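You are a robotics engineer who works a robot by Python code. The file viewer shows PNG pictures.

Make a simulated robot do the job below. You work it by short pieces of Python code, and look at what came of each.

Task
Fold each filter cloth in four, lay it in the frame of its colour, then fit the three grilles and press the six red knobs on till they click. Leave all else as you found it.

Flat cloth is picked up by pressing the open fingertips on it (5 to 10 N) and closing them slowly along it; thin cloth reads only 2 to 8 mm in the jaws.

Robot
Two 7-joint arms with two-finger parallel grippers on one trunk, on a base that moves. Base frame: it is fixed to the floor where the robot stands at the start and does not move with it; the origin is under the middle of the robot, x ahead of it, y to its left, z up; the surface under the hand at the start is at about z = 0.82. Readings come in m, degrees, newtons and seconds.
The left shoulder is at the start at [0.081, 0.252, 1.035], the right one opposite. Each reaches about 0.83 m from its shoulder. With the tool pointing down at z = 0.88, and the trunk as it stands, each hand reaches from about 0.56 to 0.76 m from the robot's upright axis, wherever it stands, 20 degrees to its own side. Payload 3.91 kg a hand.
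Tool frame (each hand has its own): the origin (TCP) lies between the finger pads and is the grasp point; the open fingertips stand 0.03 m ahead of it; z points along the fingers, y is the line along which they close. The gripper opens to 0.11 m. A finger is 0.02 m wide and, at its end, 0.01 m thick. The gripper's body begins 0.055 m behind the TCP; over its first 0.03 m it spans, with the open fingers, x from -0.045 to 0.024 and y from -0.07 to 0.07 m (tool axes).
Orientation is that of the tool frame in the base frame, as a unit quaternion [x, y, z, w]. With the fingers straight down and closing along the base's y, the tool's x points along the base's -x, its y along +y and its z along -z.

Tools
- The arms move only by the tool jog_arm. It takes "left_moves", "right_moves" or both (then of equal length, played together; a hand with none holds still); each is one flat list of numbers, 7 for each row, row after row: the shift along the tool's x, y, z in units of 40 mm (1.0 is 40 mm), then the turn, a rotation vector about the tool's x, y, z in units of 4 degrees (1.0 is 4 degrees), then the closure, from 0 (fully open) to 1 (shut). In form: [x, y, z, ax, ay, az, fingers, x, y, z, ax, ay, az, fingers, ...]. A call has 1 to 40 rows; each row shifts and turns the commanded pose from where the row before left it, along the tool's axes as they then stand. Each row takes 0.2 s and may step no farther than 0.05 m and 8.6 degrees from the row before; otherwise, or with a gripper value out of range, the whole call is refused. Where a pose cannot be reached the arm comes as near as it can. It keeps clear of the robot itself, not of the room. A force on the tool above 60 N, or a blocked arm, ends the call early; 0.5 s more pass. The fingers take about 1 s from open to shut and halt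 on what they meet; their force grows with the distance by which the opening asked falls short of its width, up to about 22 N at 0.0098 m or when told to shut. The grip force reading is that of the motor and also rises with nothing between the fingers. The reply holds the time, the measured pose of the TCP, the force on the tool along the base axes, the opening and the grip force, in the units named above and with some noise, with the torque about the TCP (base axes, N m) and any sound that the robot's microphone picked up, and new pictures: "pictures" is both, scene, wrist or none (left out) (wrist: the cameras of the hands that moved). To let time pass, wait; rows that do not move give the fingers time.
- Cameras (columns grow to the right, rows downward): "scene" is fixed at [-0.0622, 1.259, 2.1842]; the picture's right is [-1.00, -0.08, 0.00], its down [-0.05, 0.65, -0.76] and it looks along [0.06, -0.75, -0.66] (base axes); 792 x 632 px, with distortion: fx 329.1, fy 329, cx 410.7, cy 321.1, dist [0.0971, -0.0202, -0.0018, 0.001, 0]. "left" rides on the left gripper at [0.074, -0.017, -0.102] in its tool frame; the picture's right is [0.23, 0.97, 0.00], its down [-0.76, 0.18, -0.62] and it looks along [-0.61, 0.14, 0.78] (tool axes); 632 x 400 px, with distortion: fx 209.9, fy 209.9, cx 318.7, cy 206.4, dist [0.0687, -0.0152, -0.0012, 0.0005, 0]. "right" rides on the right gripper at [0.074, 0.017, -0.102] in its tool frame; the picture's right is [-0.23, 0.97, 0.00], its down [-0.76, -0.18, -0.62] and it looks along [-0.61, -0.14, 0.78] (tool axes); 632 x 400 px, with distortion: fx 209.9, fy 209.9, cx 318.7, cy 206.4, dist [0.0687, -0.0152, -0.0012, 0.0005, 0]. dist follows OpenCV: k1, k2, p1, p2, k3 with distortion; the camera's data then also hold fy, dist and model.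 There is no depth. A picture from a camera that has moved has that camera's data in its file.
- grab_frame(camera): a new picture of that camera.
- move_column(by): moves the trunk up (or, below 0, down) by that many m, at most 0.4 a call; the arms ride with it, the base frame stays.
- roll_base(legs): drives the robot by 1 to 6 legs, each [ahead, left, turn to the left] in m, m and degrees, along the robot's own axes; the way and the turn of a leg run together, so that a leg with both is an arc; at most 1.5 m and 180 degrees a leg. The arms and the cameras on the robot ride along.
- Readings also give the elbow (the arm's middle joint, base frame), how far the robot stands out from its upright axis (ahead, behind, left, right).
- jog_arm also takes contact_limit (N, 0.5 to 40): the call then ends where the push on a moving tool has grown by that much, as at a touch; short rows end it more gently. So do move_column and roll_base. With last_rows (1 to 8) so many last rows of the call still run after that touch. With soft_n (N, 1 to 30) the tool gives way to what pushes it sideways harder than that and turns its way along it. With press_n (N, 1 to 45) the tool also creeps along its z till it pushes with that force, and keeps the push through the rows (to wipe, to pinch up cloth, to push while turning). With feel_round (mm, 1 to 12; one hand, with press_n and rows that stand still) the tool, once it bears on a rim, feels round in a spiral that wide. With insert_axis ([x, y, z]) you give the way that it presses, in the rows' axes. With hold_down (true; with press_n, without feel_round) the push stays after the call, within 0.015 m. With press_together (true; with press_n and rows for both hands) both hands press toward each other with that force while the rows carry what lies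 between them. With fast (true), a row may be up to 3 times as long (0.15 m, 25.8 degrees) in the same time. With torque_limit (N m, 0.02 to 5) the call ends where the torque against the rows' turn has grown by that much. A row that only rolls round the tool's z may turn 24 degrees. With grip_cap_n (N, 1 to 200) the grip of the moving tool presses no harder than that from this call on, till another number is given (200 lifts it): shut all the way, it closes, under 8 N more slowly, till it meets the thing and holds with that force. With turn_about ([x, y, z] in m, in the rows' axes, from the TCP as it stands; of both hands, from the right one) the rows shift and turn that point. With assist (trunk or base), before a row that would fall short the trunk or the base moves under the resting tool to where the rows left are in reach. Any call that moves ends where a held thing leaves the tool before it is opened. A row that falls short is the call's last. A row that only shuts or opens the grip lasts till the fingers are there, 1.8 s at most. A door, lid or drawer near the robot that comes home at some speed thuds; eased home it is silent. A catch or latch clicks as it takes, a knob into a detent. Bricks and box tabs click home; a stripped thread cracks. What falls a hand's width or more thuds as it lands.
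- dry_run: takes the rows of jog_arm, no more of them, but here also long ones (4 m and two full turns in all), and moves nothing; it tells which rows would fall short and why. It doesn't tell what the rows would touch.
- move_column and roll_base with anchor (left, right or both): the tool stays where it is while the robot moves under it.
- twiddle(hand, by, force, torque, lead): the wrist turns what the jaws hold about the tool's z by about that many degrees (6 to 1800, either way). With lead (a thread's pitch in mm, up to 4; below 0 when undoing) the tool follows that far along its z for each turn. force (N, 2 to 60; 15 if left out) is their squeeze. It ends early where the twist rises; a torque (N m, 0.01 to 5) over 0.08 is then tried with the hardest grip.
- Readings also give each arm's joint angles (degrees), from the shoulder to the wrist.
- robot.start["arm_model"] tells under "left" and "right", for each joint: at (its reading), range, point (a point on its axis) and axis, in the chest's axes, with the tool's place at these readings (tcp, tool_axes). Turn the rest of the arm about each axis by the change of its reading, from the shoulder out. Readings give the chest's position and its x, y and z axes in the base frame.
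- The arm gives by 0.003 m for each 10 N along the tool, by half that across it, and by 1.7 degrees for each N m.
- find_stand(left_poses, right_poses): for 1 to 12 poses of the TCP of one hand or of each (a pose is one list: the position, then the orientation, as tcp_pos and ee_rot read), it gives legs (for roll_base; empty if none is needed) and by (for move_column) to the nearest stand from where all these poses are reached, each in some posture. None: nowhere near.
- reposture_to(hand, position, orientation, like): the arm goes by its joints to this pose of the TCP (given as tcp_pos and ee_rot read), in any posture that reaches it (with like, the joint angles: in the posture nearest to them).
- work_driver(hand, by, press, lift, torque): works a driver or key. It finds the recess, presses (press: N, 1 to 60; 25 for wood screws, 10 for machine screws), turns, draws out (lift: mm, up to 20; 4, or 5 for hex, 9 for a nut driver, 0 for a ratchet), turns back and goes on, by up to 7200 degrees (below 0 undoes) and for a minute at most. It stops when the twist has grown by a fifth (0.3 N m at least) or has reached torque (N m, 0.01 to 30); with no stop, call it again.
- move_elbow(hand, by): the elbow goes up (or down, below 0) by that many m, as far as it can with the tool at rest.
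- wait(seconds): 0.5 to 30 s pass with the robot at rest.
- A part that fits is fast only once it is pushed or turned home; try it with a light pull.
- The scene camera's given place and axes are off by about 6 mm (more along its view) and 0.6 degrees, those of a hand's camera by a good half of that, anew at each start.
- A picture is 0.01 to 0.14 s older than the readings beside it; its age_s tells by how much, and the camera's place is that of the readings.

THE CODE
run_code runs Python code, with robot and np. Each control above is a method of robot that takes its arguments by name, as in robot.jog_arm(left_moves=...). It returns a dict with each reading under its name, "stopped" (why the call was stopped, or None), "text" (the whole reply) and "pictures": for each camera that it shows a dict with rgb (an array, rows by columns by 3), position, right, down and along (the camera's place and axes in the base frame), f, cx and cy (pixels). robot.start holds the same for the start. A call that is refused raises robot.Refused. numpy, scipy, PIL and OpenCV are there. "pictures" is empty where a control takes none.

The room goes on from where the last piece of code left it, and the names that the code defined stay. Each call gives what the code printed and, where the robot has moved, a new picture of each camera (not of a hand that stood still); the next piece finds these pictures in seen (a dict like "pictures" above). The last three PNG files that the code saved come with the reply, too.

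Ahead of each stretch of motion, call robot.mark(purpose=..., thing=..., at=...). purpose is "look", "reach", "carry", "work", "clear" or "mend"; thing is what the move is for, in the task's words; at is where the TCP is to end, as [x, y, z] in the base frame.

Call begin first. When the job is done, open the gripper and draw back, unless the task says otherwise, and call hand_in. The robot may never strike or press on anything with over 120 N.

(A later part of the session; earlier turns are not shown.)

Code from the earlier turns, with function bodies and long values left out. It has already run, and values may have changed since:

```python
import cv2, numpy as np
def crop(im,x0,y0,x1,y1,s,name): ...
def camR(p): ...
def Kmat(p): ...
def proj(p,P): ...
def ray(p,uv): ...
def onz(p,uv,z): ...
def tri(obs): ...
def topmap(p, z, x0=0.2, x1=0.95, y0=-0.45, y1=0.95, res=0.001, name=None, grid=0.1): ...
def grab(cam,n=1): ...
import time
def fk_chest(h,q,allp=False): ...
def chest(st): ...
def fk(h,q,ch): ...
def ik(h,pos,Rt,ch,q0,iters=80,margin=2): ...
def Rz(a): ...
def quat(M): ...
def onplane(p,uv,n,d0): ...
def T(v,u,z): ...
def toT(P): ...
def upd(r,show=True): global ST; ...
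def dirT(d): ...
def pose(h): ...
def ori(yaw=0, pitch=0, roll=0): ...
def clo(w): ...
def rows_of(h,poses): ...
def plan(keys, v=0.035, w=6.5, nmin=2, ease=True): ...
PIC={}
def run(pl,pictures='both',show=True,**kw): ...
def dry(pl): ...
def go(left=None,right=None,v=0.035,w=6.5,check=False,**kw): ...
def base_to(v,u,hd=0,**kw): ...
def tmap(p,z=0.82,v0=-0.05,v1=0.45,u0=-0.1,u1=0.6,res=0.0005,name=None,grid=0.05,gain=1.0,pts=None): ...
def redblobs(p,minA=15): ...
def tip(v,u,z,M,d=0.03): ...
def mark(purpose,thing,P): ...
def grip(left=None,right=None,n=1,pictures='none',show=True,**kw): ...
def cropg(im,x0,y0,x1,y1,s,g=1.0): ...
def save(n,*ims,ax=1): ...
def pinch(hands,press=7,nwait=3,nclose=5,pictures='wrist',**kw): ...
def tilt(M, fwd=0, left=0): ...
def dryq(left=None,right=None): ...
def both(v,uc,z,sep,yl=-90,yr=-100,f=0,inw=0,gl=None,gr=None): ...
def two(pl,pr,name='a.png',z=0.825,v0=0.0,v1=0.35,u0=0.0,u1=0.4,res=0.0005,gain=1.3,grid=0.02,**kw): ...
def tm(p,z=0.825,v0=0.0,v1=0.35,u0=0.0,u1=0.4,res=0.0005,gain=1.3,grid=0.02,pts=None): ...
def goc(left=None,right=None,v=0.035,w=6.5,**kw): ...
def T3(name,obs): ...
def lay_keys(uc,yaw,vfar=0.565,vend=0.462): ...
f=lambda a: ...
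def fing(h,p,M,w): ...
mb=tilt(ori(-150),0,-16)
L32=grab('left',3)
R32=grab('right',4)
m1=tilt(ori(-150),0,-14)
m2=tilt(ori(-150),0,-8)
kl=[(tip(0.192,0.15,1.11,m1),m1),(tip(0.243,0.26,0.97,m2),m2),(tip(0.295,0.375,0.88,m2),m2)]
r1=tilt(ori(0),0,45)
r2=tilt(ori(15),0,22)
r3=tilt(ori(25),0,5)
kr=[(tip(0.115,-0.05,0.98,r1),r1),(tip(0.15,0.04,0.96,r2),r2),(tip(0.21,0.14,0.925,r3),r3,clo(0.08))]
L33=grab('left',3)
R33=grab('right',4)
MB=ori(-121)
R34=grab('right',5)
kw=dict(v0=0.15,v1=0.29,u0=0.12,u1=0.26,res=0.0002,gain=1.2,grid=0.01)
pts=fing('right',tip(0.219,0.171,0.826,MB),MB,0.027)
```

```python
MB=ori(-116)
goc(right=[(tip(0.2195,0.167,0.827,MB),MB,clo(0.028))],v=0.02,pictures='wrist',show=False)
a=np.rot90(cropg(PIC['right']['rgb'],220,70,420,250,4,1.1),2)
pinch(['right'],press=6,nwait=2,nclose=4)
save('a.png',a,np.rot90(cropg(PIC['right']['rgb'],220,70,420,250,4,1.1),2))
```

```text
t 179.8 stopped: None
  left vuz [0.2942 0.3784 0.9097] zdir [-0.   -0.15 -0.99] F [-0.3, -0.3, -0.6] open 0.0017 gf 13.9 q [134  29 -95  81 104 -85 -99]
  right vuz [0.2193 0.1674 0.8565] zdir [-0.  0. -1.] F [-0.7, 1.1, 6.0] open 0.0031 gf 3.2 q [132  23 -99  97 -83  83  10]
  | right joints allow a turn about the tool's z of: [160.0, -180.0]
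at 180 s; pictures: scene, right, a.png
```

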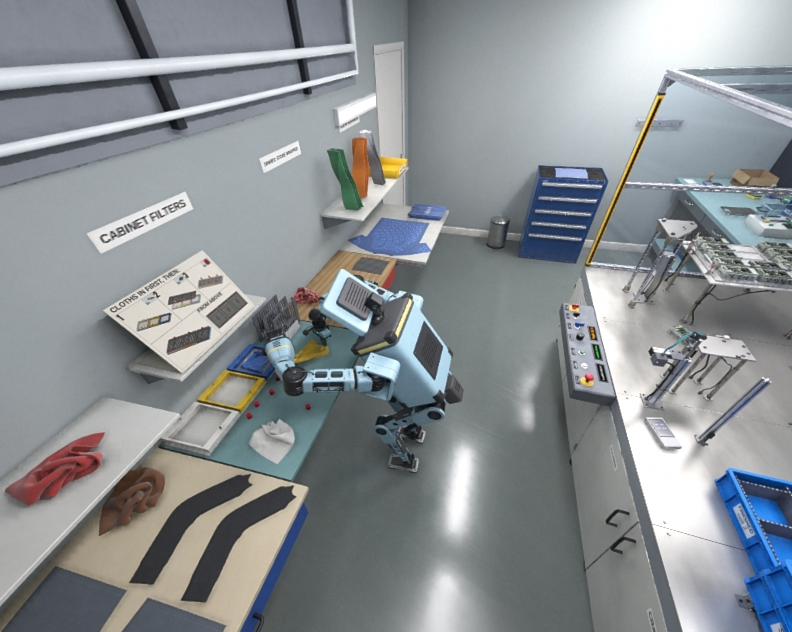

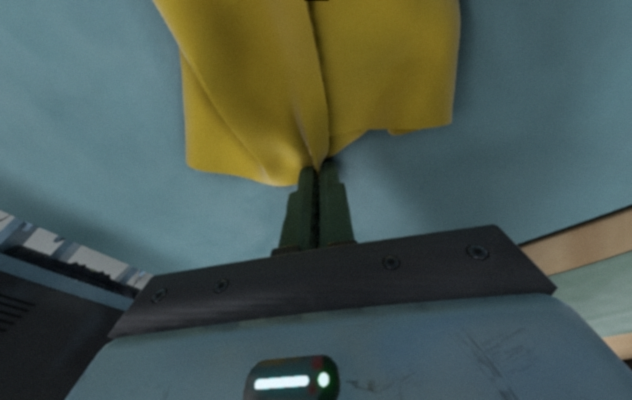

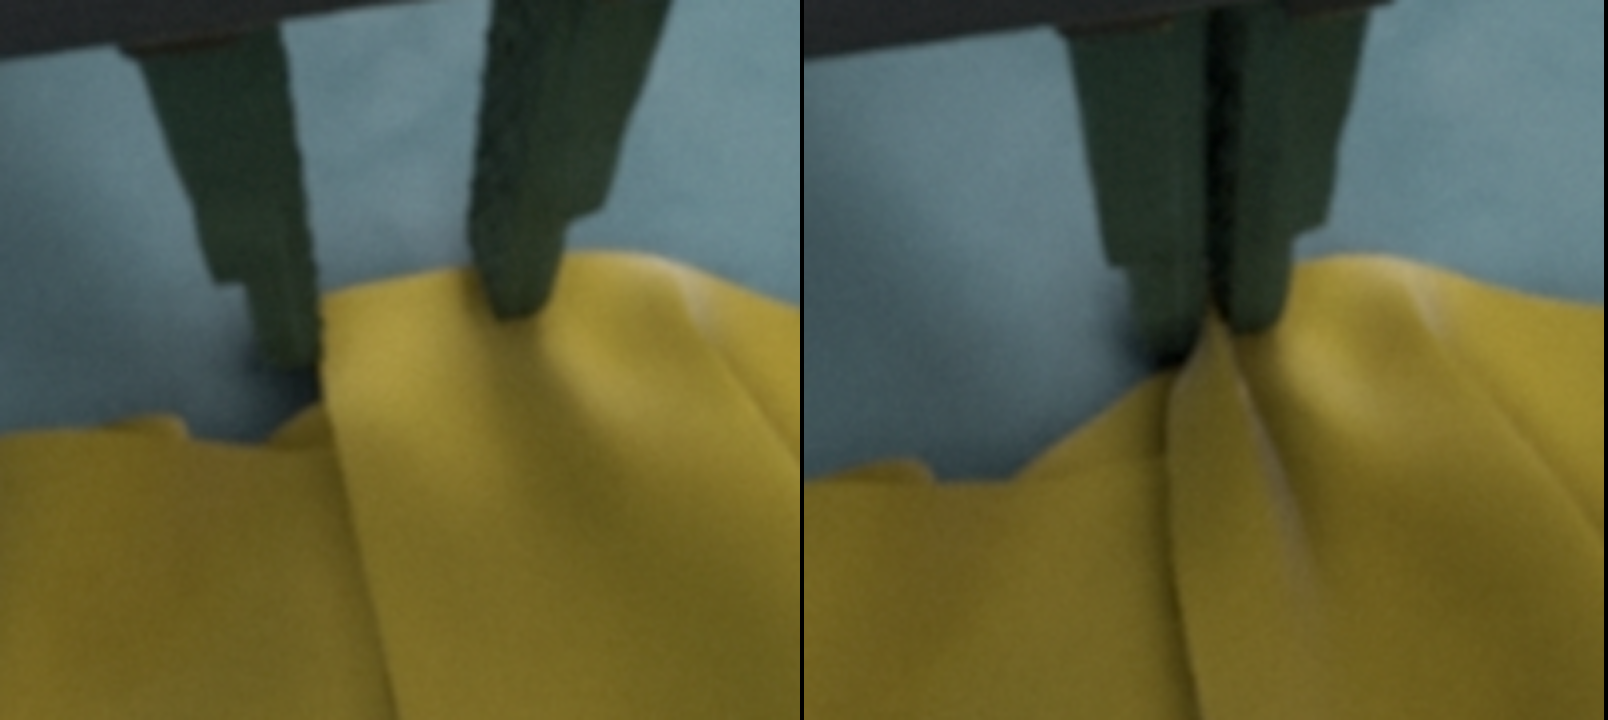

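```python
mark('work','yellow filter cloth, spread it',tip(0.2,0.085,1.1,MB))
ml=tilt(ori(-135),0,-8); mr=ori(-110)
goc(left=[(tip(0.285,0.362,0.895,ml),ml),(tip(0.265,0.345,0.94,tilt(ori(-120),0,-8)),tilt(ori(-120),0,-8))],right=[(tip(0.219,0.163,0.865,MB),MB),(tip(0.215,0.14,0.93,mr),mr)],v=0.018)
L35=grab('left',2);R35=grab('right',3);S35=grab('scene',3)
save('a.png',np.rot90(cropg(R35['rgb'],160,0,480,250,3,1.1),2),cropg(S35['rgb'],270,290,370,390,7))
```

```text
t 181.9 stopped: None
  left vuz [0.2653 0.3494 0.9696] zdir [ 0.   -0.14 -0.99] F [-0.4, -0.1, -0.6] open 0.0017 gf 14.2 q [141  27 -94  85 109 -88 -64]
  right vuz [0.2151 0.1403 0.9578] zdir [ 0. -0. -1.] F [0.0, -0.3, 0.2] open 0.0027 gf 2.2 q [140  27 -93  97 -75  93   1]
  | left joints allow a turn about the tool's z of: [110.0, -250.0]
  | right joints allow a turn about the tool's z of: [180.0, -170.0]
at 182 s; pictures: scene, right, left, a.png
```

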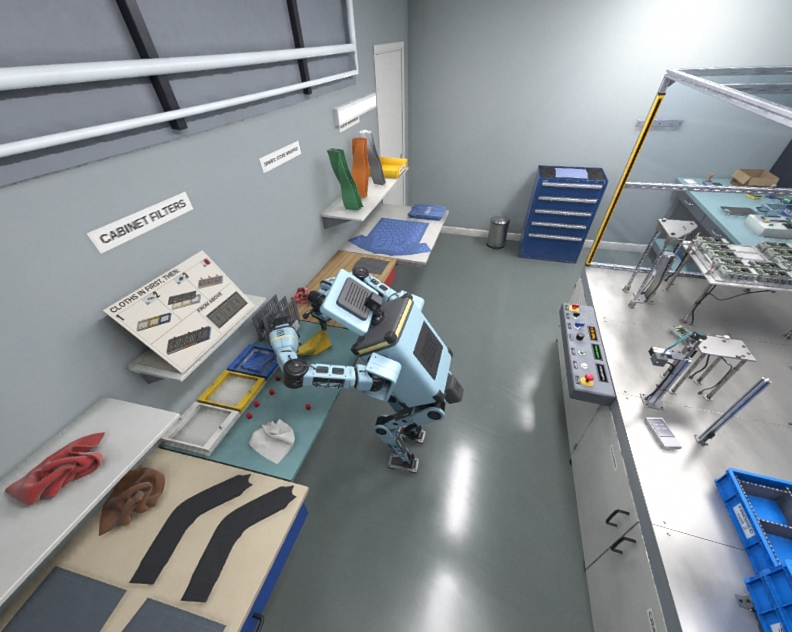

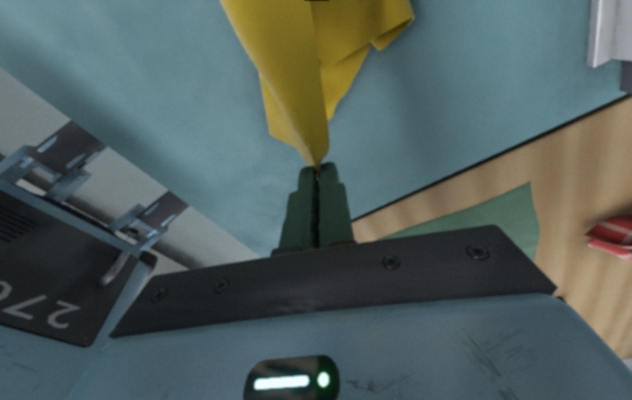

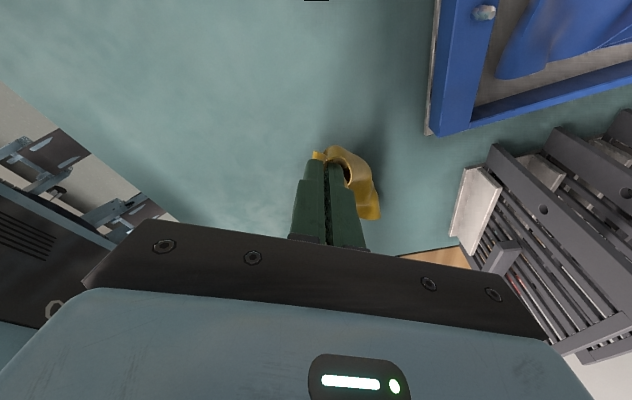

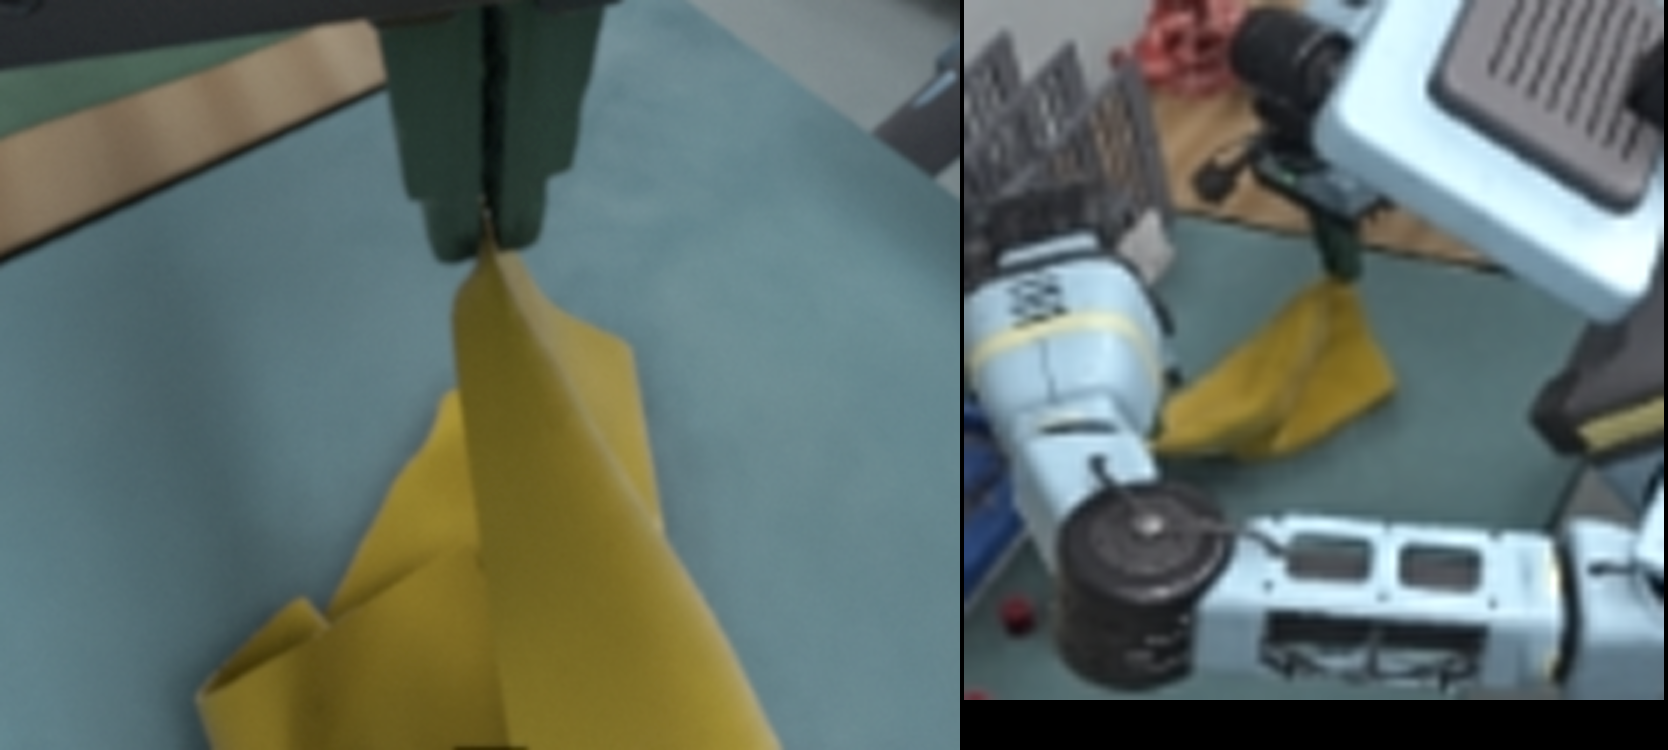

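```python
e1=both(0.225,0.215,1.02,0.218,yl=-100,yr=-100,f=3,inw=8)
e=both(0.2,0.2,1.11,0.228,yl=-90,yr=-90,f=0,inw=14)
goc(left=[e1[0],e[0]],right=[e1[1],e[1]],v=0.024)
time.sleep(1)
L36=grab('left',2);R36=grab('right',3);S36=grab('scene',3)
save('a.png',np.rot90(cropg(L36['rgb'],220,0,420,250,3,1.1),2),np.rot90(cropg(R36['rgb'],220,0,420,250,3,1.1),2),cropg(S36['rgb'],270,280,370,390,7))
```

```text
t 184.5 stopped: None
  left vuz [0.1992 0.3198 1.139 ] zdir [ 0.   -0.24 -0.97] F [-0.3, -0.2, -0.6] open 0.0017 gf 14.2 q [156  25 -87  82 125 -97 -28]
  right vuz [0.2001 0.0782 1.1396] zdir [-0.    0.24 -0.97] F [0.2, 0.4, 0.1] open 0.0027 gf 2.8 q [150  36 -78  87 -60 105 -27]
  | left joints allow a turn about the tool's z of: [150.0, -200.0]
  | right joints allow a turn about the tool's z of: [210.0, -150.0]
at 186 s; pictures: scene, right, left, a.png
```

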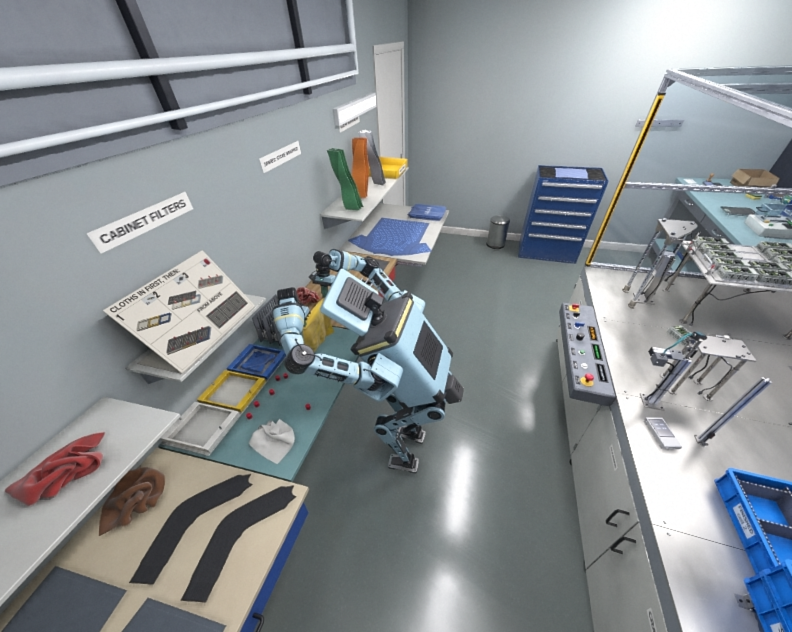

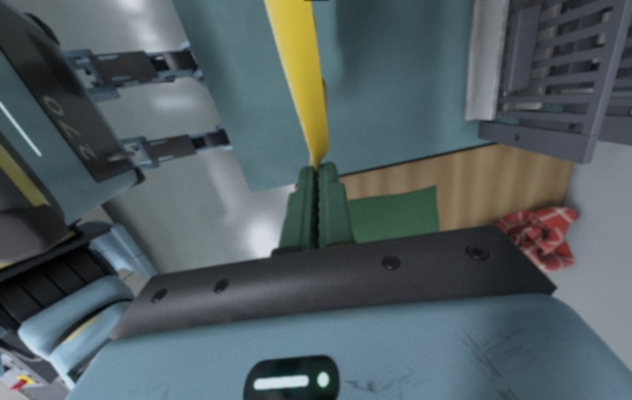

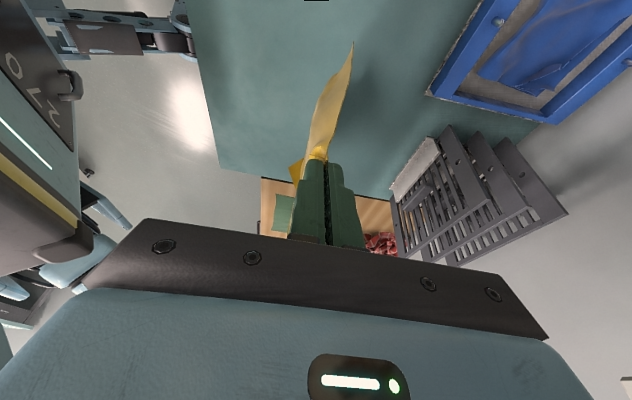

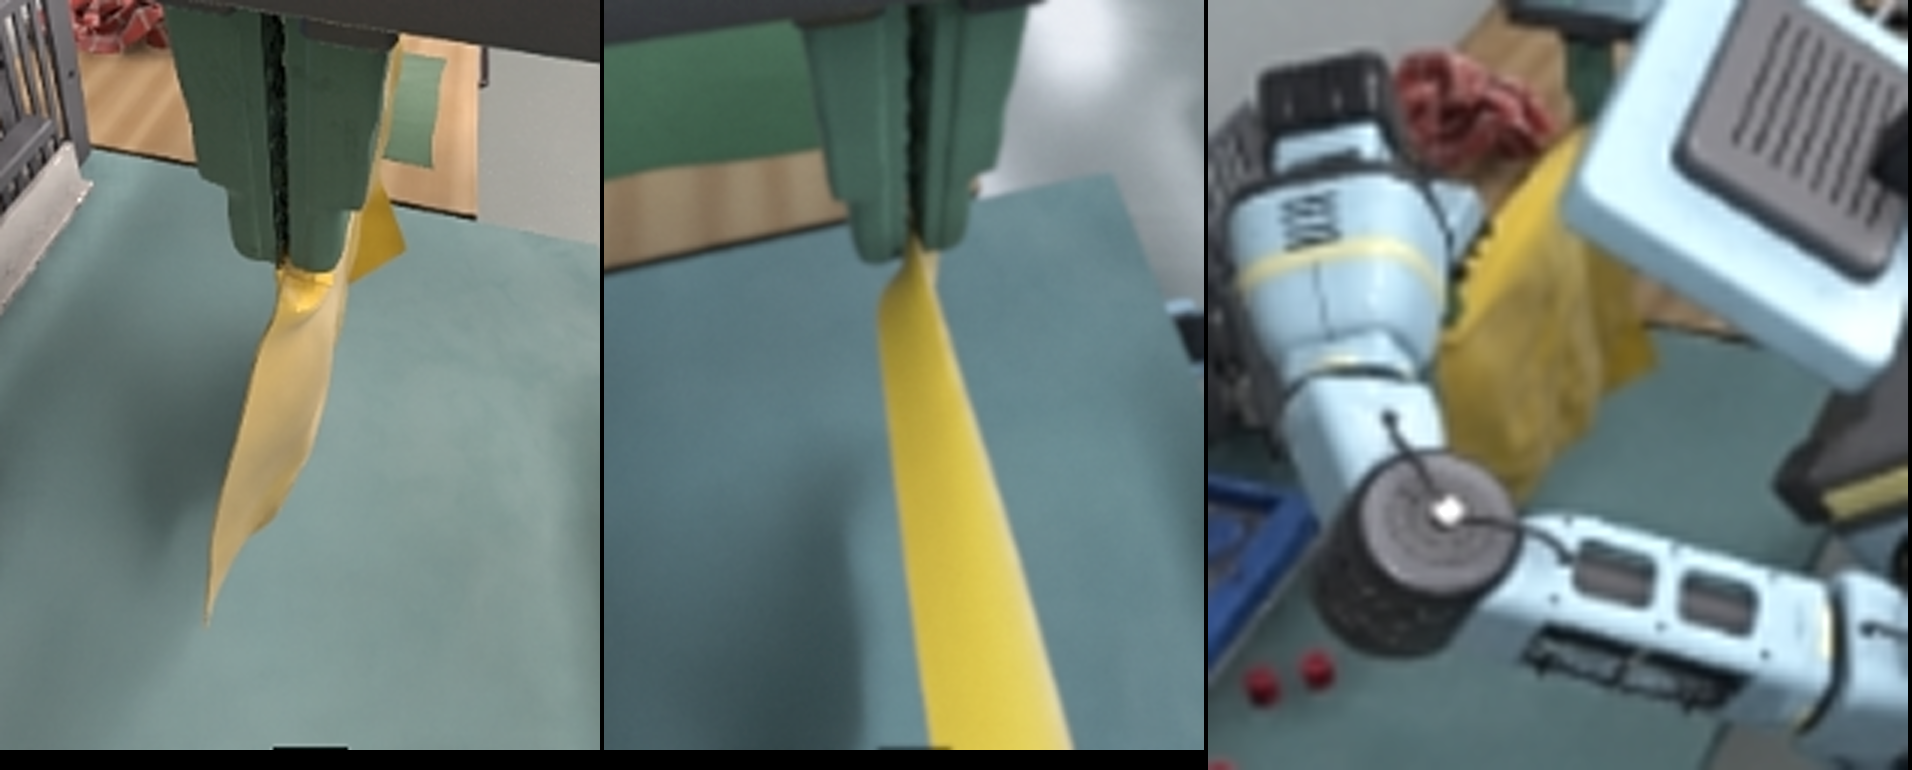

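```python
sp=0.234
seq=[both(0.13,0.2,1.098,sp,inw=20,yr=-90),both(0.08,0.2,1.078,sp,inw=23,yr=-90),both(0.115,0.2,1.03,sp,inw=20,yr=-90),both(0.215,0.2,0.93,sp,inw=10,yr=-90),both(0.29,0.2,0.865,sp,inw=5,yr=-90),both(0.325,0.2,0.85,sp,inw=5,yr=-90)]
kl=[s[0] for s in seq];kr=[s[1] for s in seq]
mark('work','yellow filter cloth, lay it flat',kl[-1][0])
goc(left=kl,right=kr,v=0.025)
L37=grab('left',3);R37=grab('right',3);S37=grab('scene',4)
two(L37,R37,v1=0.38)
crop(S37['rgb'],260,270,390,400,6,'b.png')
```

```text
t 190.6 stopped: None
  left vuz [0.3249 0.3196 0.8797] zdir [-0.   -0.09 -1.  ] F [-1.2, -2.2, -0.5] open 0.0017 gf 14.1 q [129  16 -94  67 100 -86 -40]
  right vuz [0.3253 0.0815 0.8792] zdir [-0.    0.09 -1.  ] F [0.3, 2.0, 0.0] open 0.0027 gf 2.8 q [128  28 -92  75 -82  87 -42]
  | left joints allow a turn about the tool's z of: [130.0, -230.0]
  | right joints allow a turn about the tool's z of: [230.0, -130.0]
at 191 s; pictures: scene, right, left, a.png, b.png
```

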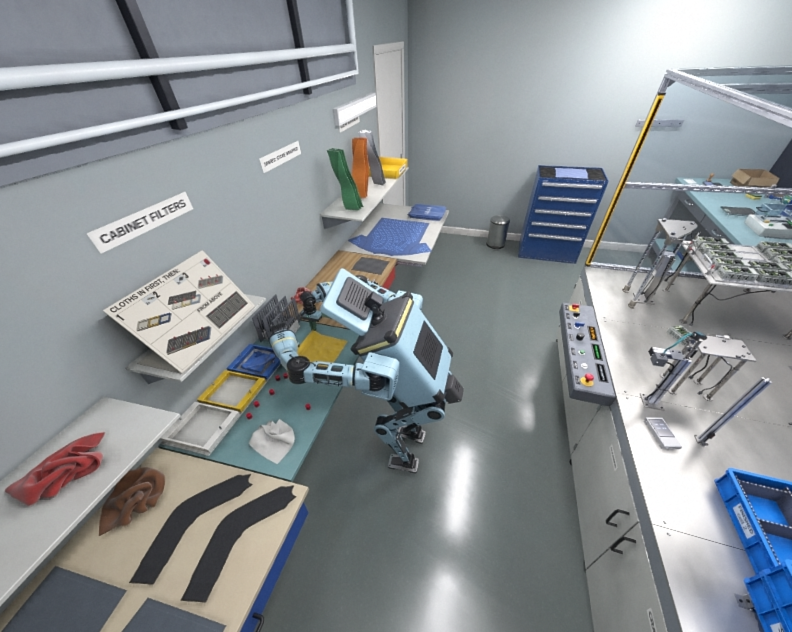

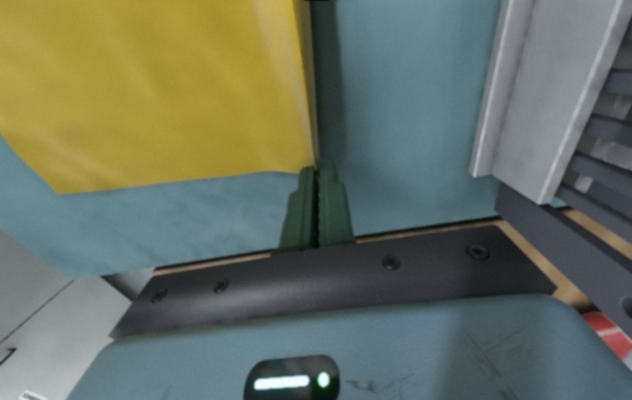

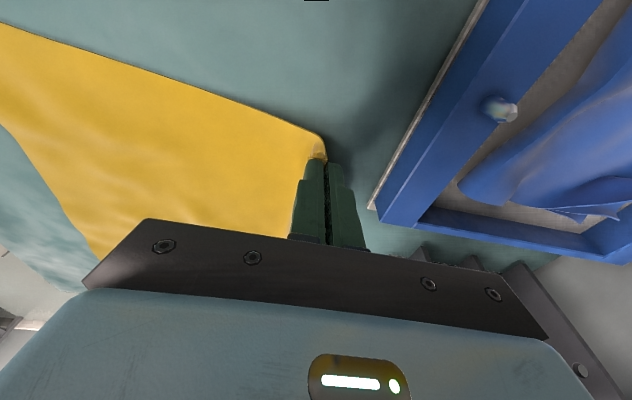

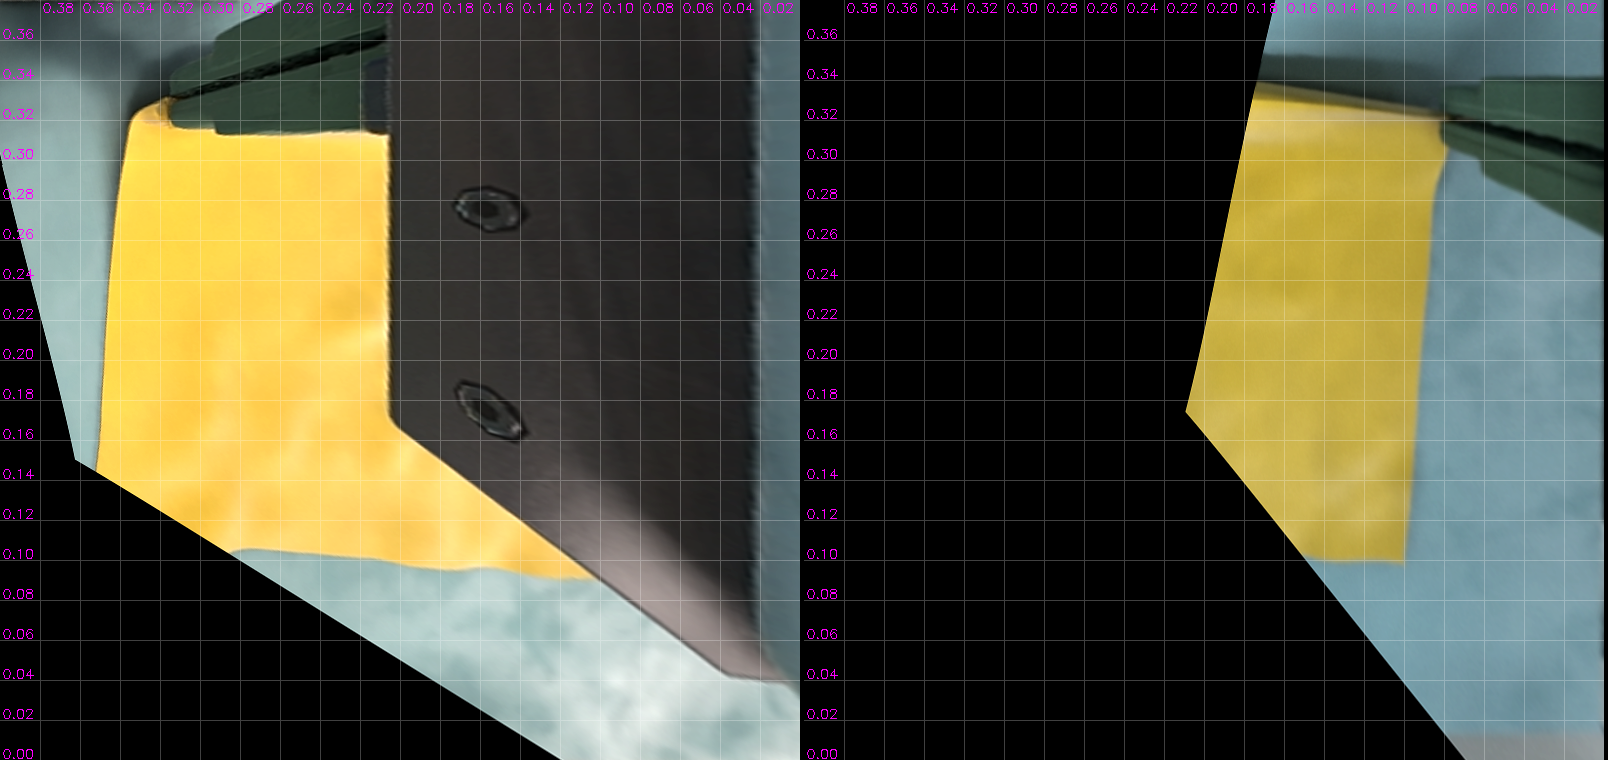

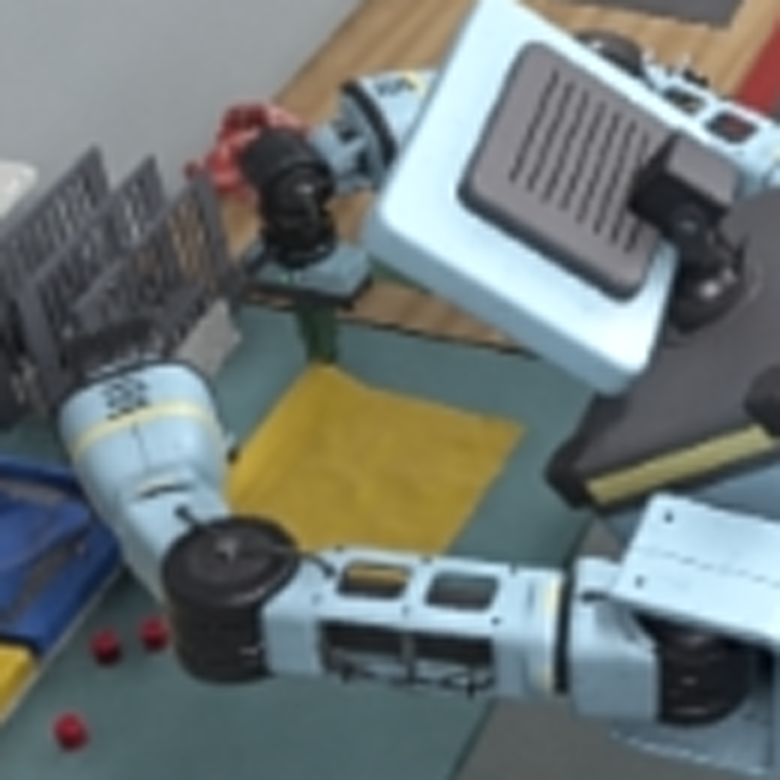

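```python
Ml=tilt(ori(-90),0,-5); Mr=tilt(ori(-92),0,5)
kl=[(tip(0.30,0.318,0.895,Ml),Ml),(tip(0.245,0.323,0.925,Ml),Ml),(tip(0.175,0.328,0.89,Ml),Ml)]
kr=[(tip(0.297,0.089,0.895,Mr),Mr),(tip(0.235,0.094,0.925,Mr),Mr),(tip(0.158,0.099,0.89,Mr),Mr)]
mark('work','yellow filter cloth, first fold',T(0.145,0.33,0.86))
goc(left=kl,right=kr,v=0.022)
L38=grab('left',3);R38=grab('right',3)
two(L38,R38,v0=0.05,v1=0.3,u0=0.02,u1=0.42,gain=1.1)
```

```text
t 193.2 stopped: None
  left vuz [0.1748 0.3309 0.9198] zdir [ 0.   -0.08 -1.  ] F [-0.1, 0.0, -0.6] open 0.0017 gf 14.0 q [138  31 -94 108 104 -85 -15]
  right vuz [0.1581 0.0968 0.9195] zdir [ 0.01  0.08 -1.  ] F [-0.4, 0.2, 0.4] open 0.0027 gf 3.1 q [136  41 -91 116 -78  88 -11]
  | left joints allow a turn about the tool's z of: [160.0, -200.0]
  | right joints allow a turn about the tool's z of: [190.0, -160.0]
at 193 s; pictures: scene, right, left, a.png
```

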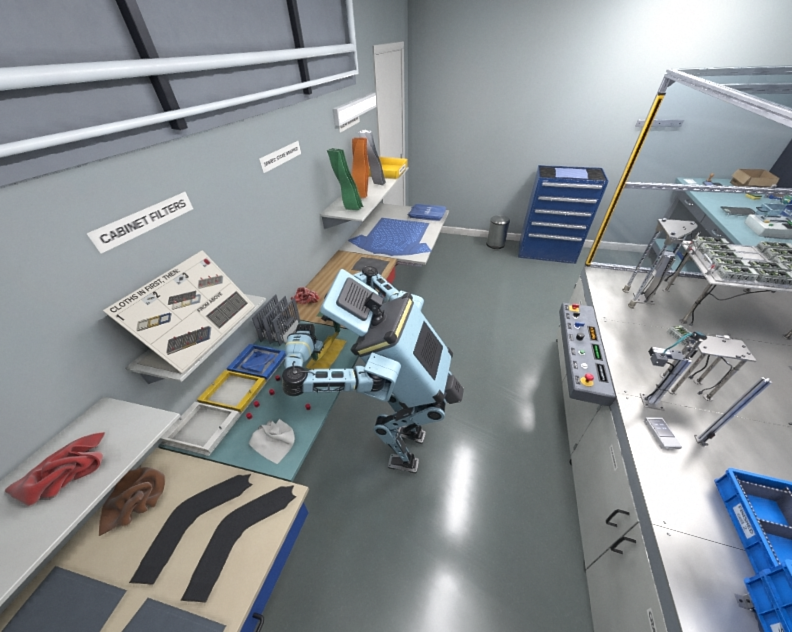

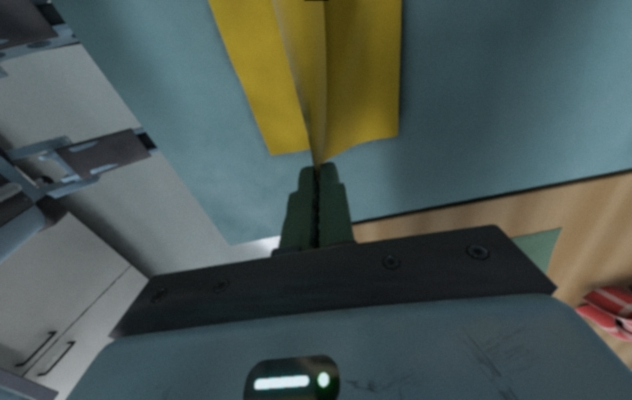

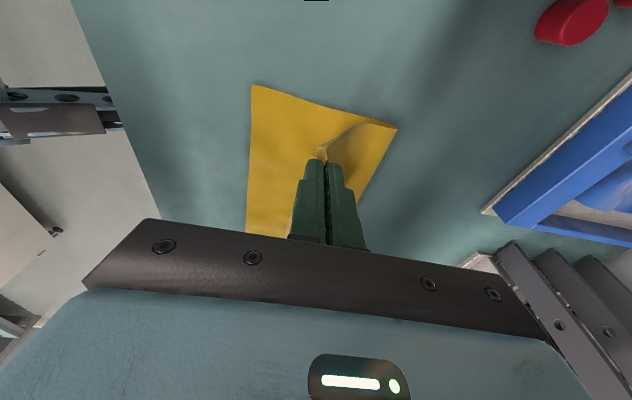

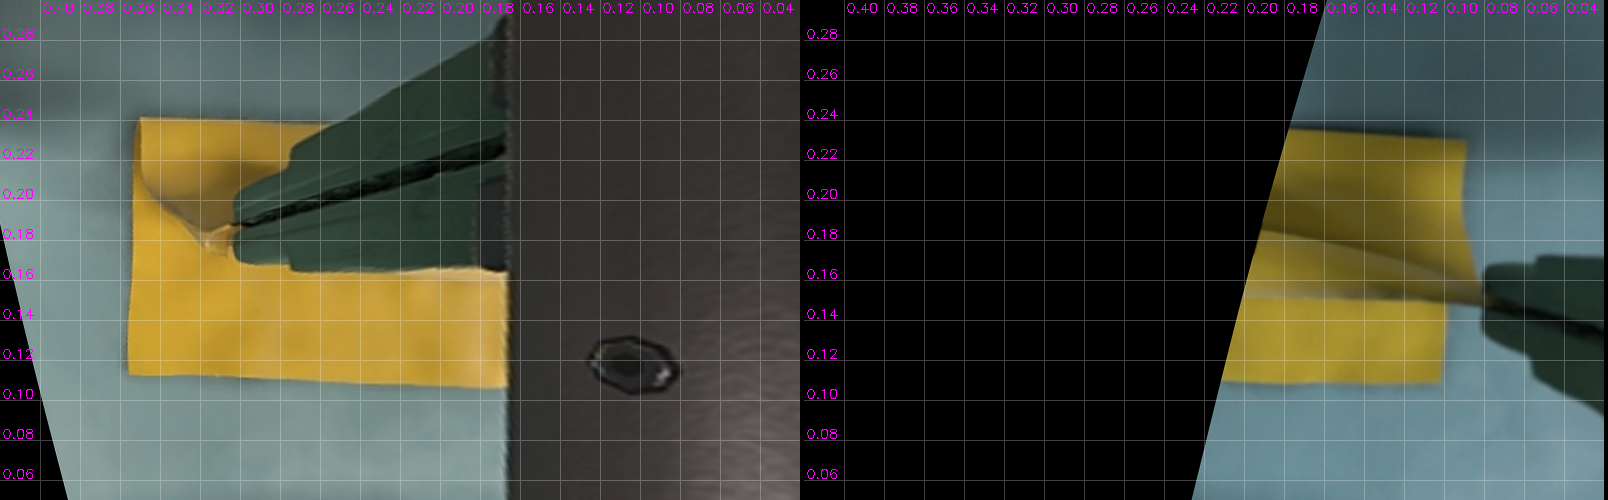

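```python
Ml=tilt(ori(-91),0,-3); Mr=tilt(ori(-91),0,3)
goc(left=[(tip(0.148,0.332,0.855,Ml),Ml),(tip(0.139,0.333,0.8262,Ml),Ml)],right=[(tip(0.142,0.102,0.855,Mr),Mr),(tip(0.135,0.104,0.8295,Mr),Mr)],v=0.018)
a=np.rot90(cropg(PIC['left']['rgb'],220,60,440,250,3,1.1),2); b=np.rot90(cropg(PIC['right']['rgb'],220,60,440,250,3,1.1),2)
save('a.png',a,b)
```

```text
t 194.8 stopped: None
  left vuz [0.1398 0.3348 0.8575] zdir [ 0.   -0.05 -1.  ] F [0.0, -0.3, 2.6] open 0.0017 gf 13.5 q [133  33 -99 117  96 -80  -9]
  right vuz [0.1344 0.1023 0.8595] zdir [ 0.    0.06 -1.  ] F [0.3, -0.2, 0.3] open 0.0027 gf 3.0 q [130  40 -95 122 -86  84  -6]
  | left joints allow a turn about the tool's z of: [160.0, -180.0]
  | right joints allow a turn about the tool's z of: [180.0, -160.0]
at 195 s; pictures: scene, right, left, a.png
```

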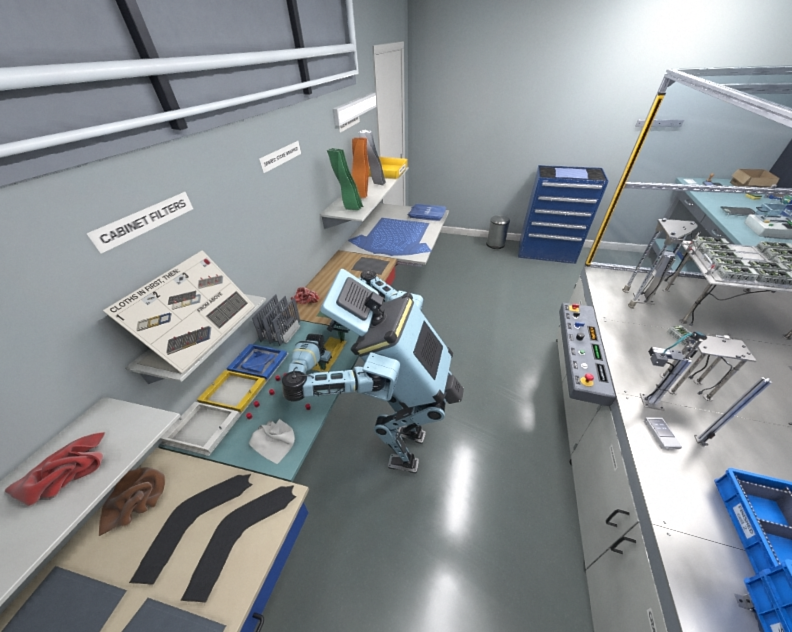

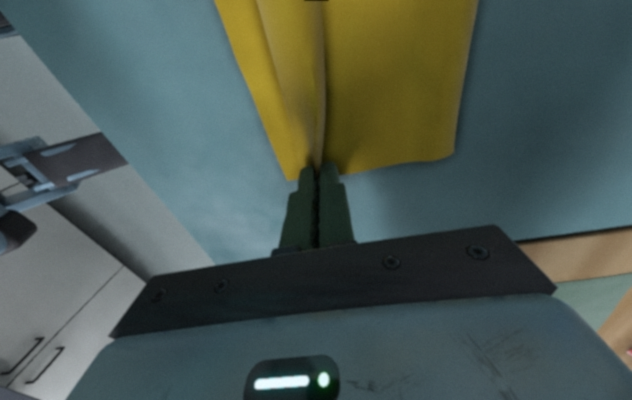

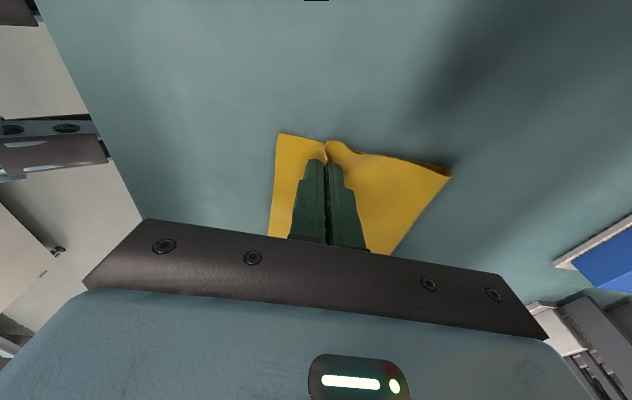

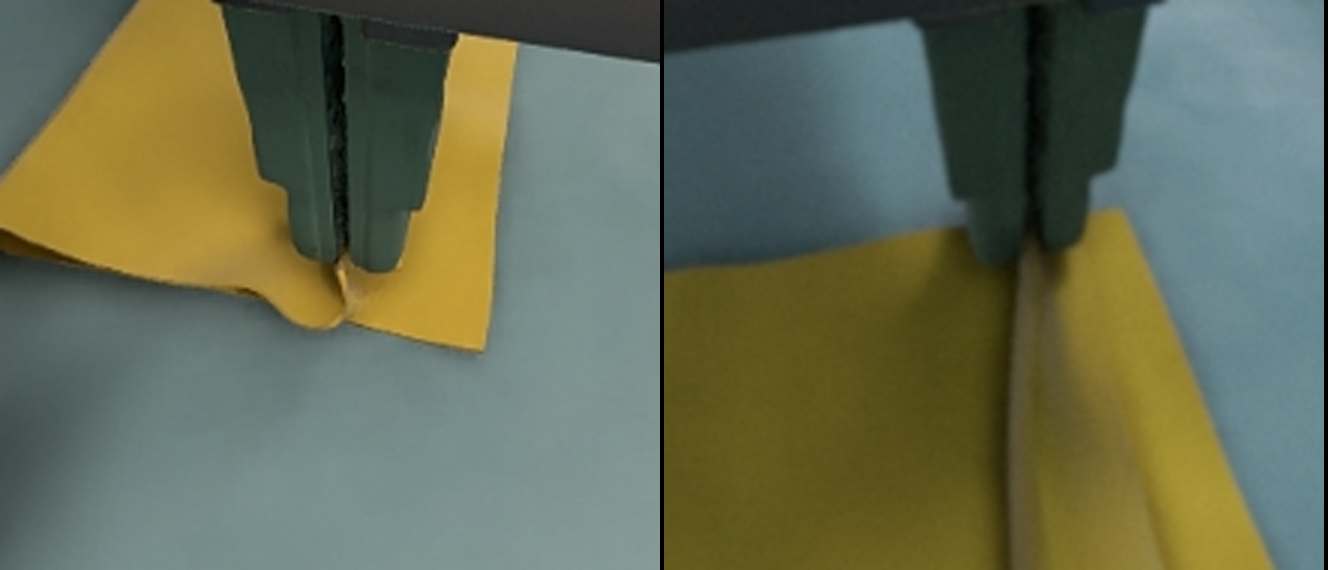

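```python
def release_fold(Ml,Mr,zl=0.8262,zr=0.8295,dl=0.013,dr=0.045,wl=0.026,wr=0.02,n=5):
    pl0=toT(pose('left')[0]+0.03*pose('left')[1][:,2]); pr0=toT(pose('right')[0]+0.03*pose('right')[1][:,2])
    P={'left':[],'right':[]}
    for i in range(n+1):
        s=min(1,(i+1)/n)
        P['left'].append((tip(pl0[0]-dl*s,pl0[1],zl,Ml),Ml,clo(0.002+(wl-0.002)*s)))
        sr=max(0,(i-0.5)/(n-0.5))
        P['right'].append((tip(pr0[0]-dr*sr,pr0[1],zr,Mr),Mr,clo(wr*min(1,(i+1)/2))))
    return run(P,pictures='wrist')
release_fold(Ml,Mr)
a=np.rot90(cropg(PIC['left']['rgb'],220,60,440,250,3,1.1),2); b=np.rot90(cropg(PIC['right']['rgb'],220,60,440,250,3,1.1),2)
save('b.png',a,b)
M2=ori(-2); Mrr=tilt(ori(10),0,15)
kl=[(tip(0.127,0.333,0.865,Ml),Ml),(tip(0.15,0.29,0.905,ori(-48)),ori(-48)),(tip(0.174,0.229,0.90,M2),M2,clo(0.055))]
kr=[(tip(0.088,0.095,0.87,Mr),Mr),(tip(0.085,0.01,0.95,tilt(ori(-42),0,10)),tilt(ori(-42),0,10)),(tip(0.09,-0.06,0.99,Mrr),Mrr,clo(0.02))]
mark('reach','yellow filter cloth, middle for the second fold',tip(0.174,0.229,0.826,M2))
goc(left=kl,right=kr,v=0.03,w=7.5)
L39=grab('left',3);R39=grab('right',3)
two(L39,R39,v0=0.05,v1=0.3,u0=0.02,u1=0.42,gain=1.1)
```

```text
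t 196.4 stopped: None
  left vuz [0.1268 0.3351 0.8575] zdir [ 0.   -0.06 -1.  ] F [1.5, -0.3, 6.6] open 0.0258 gf 0.1 q [133  33 -98 120  95 -80  -7]
  right vuz [0.0894 0.1022 0.8593] zdir [ 0.    0.06 -1.  ] F [0.0, 0.2, 0.4] open 0.0197 gf 0.1 q [130  42 -94 131 -86  84   1]
  | left joints allow a turn about the tool's z of: [160.0, -180.0]
  | right joints allow a turn about the tool's z of: [170.0, -170.0]
t 200.2 stopped: None
  left vuz [0.1743 0.2284 0.9267] zdir [-0.01  0.   -1.  ] F [0.0, 0.3, -0.3] open 0.0551 gf 0.1 q [ 145   11 -101   95  111  -82   77]
  right vuz [ 0.0919 -0.0666  1.0198] zdir [-0.01  0.26 -0.97] F [-0.1, 0.1, 0.1] open 0.0197 gf 0.0 q [ 134   73  -68  123  -60  102 -131]
  | left joints allow a turn about the tool's z of: [250.0, -110.0]
  | right joints allow a turn about the tool's z of: [310.0, -40.0]
at 200 s; pictures: scene, right, left, b.png, a.png
```

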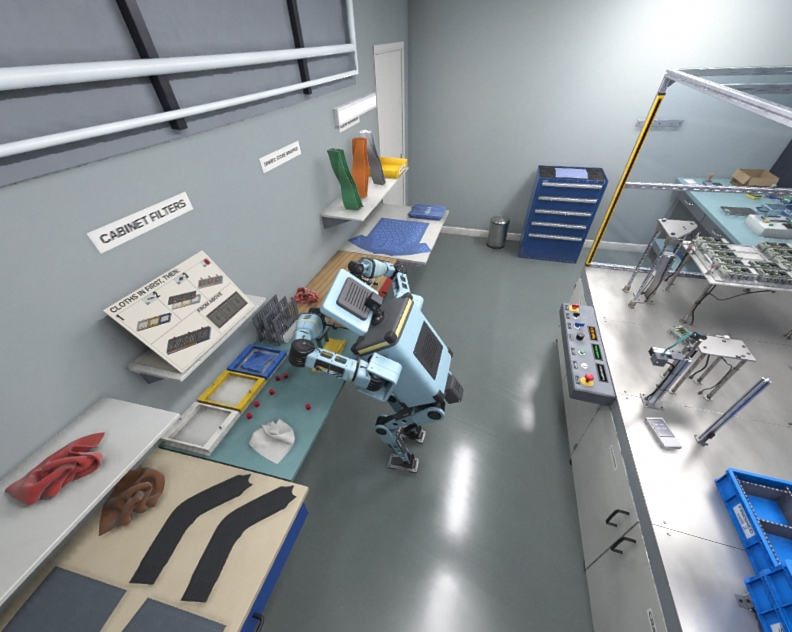

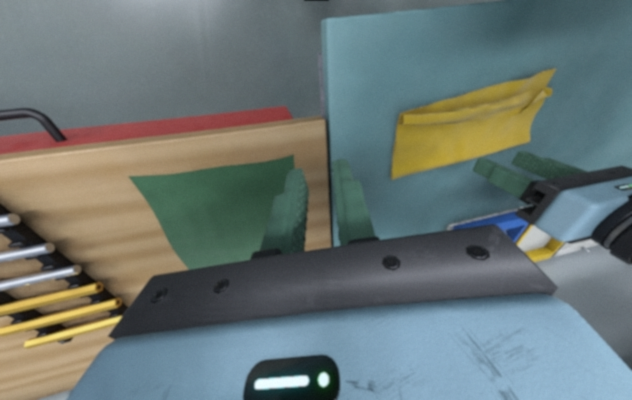

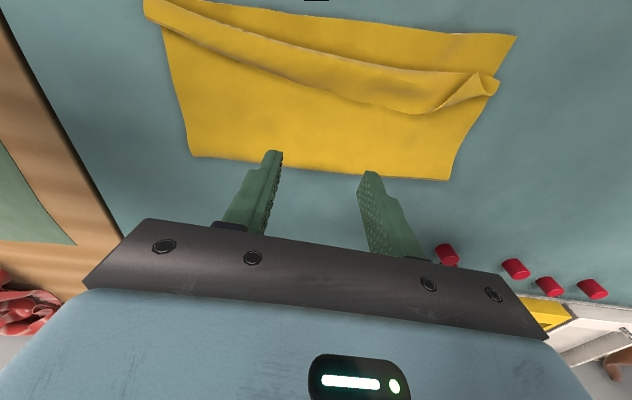

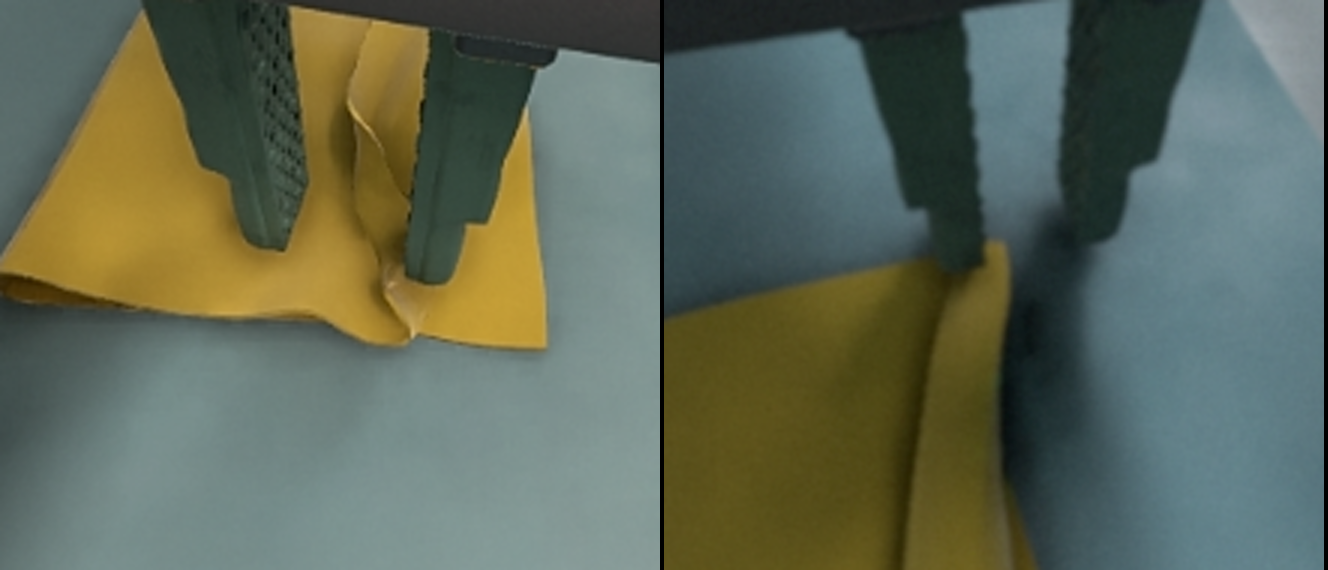

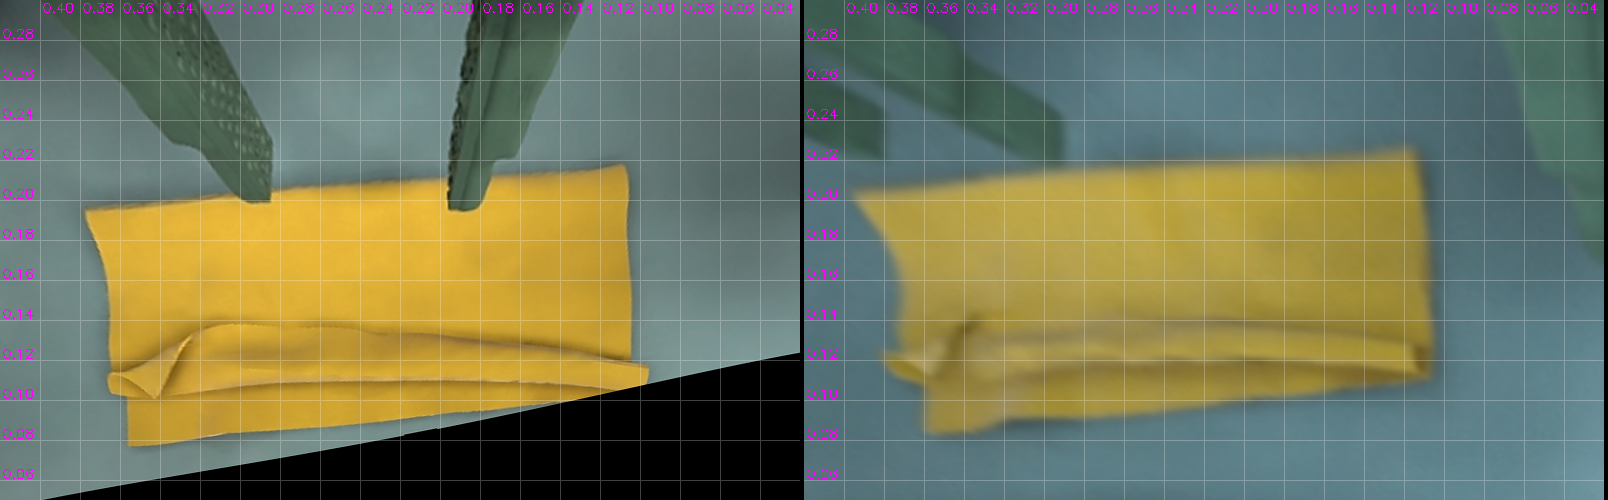

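```python
Ma=tilt(ori(-90),-1.5,0)
kl=[(tip(0.165,0.28,0.89,ori(-50)),ori(-50),clo(0.03)),(tip(0.156,0.315,0.86,Ma),Ma,clo(0.006)),(tip(0.156,0.315,0.8275,Ma),Ma,clo(0.006))]
kr=[(tip(0.12,0.06,0.92,tilt(ori(-45),0,8)),tilt(ori(-45),0,8),clo(0.012)),(tip(0.151,0.15,0.86,Ma),Ma,clo(0.006)),(tip(0.151,0.15,0.8275,Ma),Ma,clo(0.006))]
mark('mend','yellow filter cloth, wipe the turned-back hem flat',kl[-1][0])
goc(left=kl,right=kr,v=[0.035,0.03,0.02],w=7.5)
a=np.rot90(cropg(PIC['left']['rgb'],200,40,460,250,3,1.1),2); b=np.rot90(cropg(PIC['right']['rgb'],200,40,460,250,3,1.1),2)
save('a.png',a,b)
```

```text
t 204.1 stopped: None
  left vuz [0.1562 0.315  0.8575] zdir [-0.02  0.   -1.  ] F [-0.5, -0.2, -0.3] open 0.0061 gf 0.1 q [ 134   27 -100  110   98  -82  -10]
  right vuz [0.1512 0.1497 0.8567] zdir [-0.02 -0.01 -1.  ] F [0.2, -0.1, 0.2] open 0.0065 gf 0.1 q [131  29 -96 112 -84  86  -6]
  | left joints allow a turn about the tool's z of: [160.0, -200.0]
  | right joints allow a turn about the tool's z of: [180.0, -160.0]
at 204 s; pictures: scene, right, left, a.png
```

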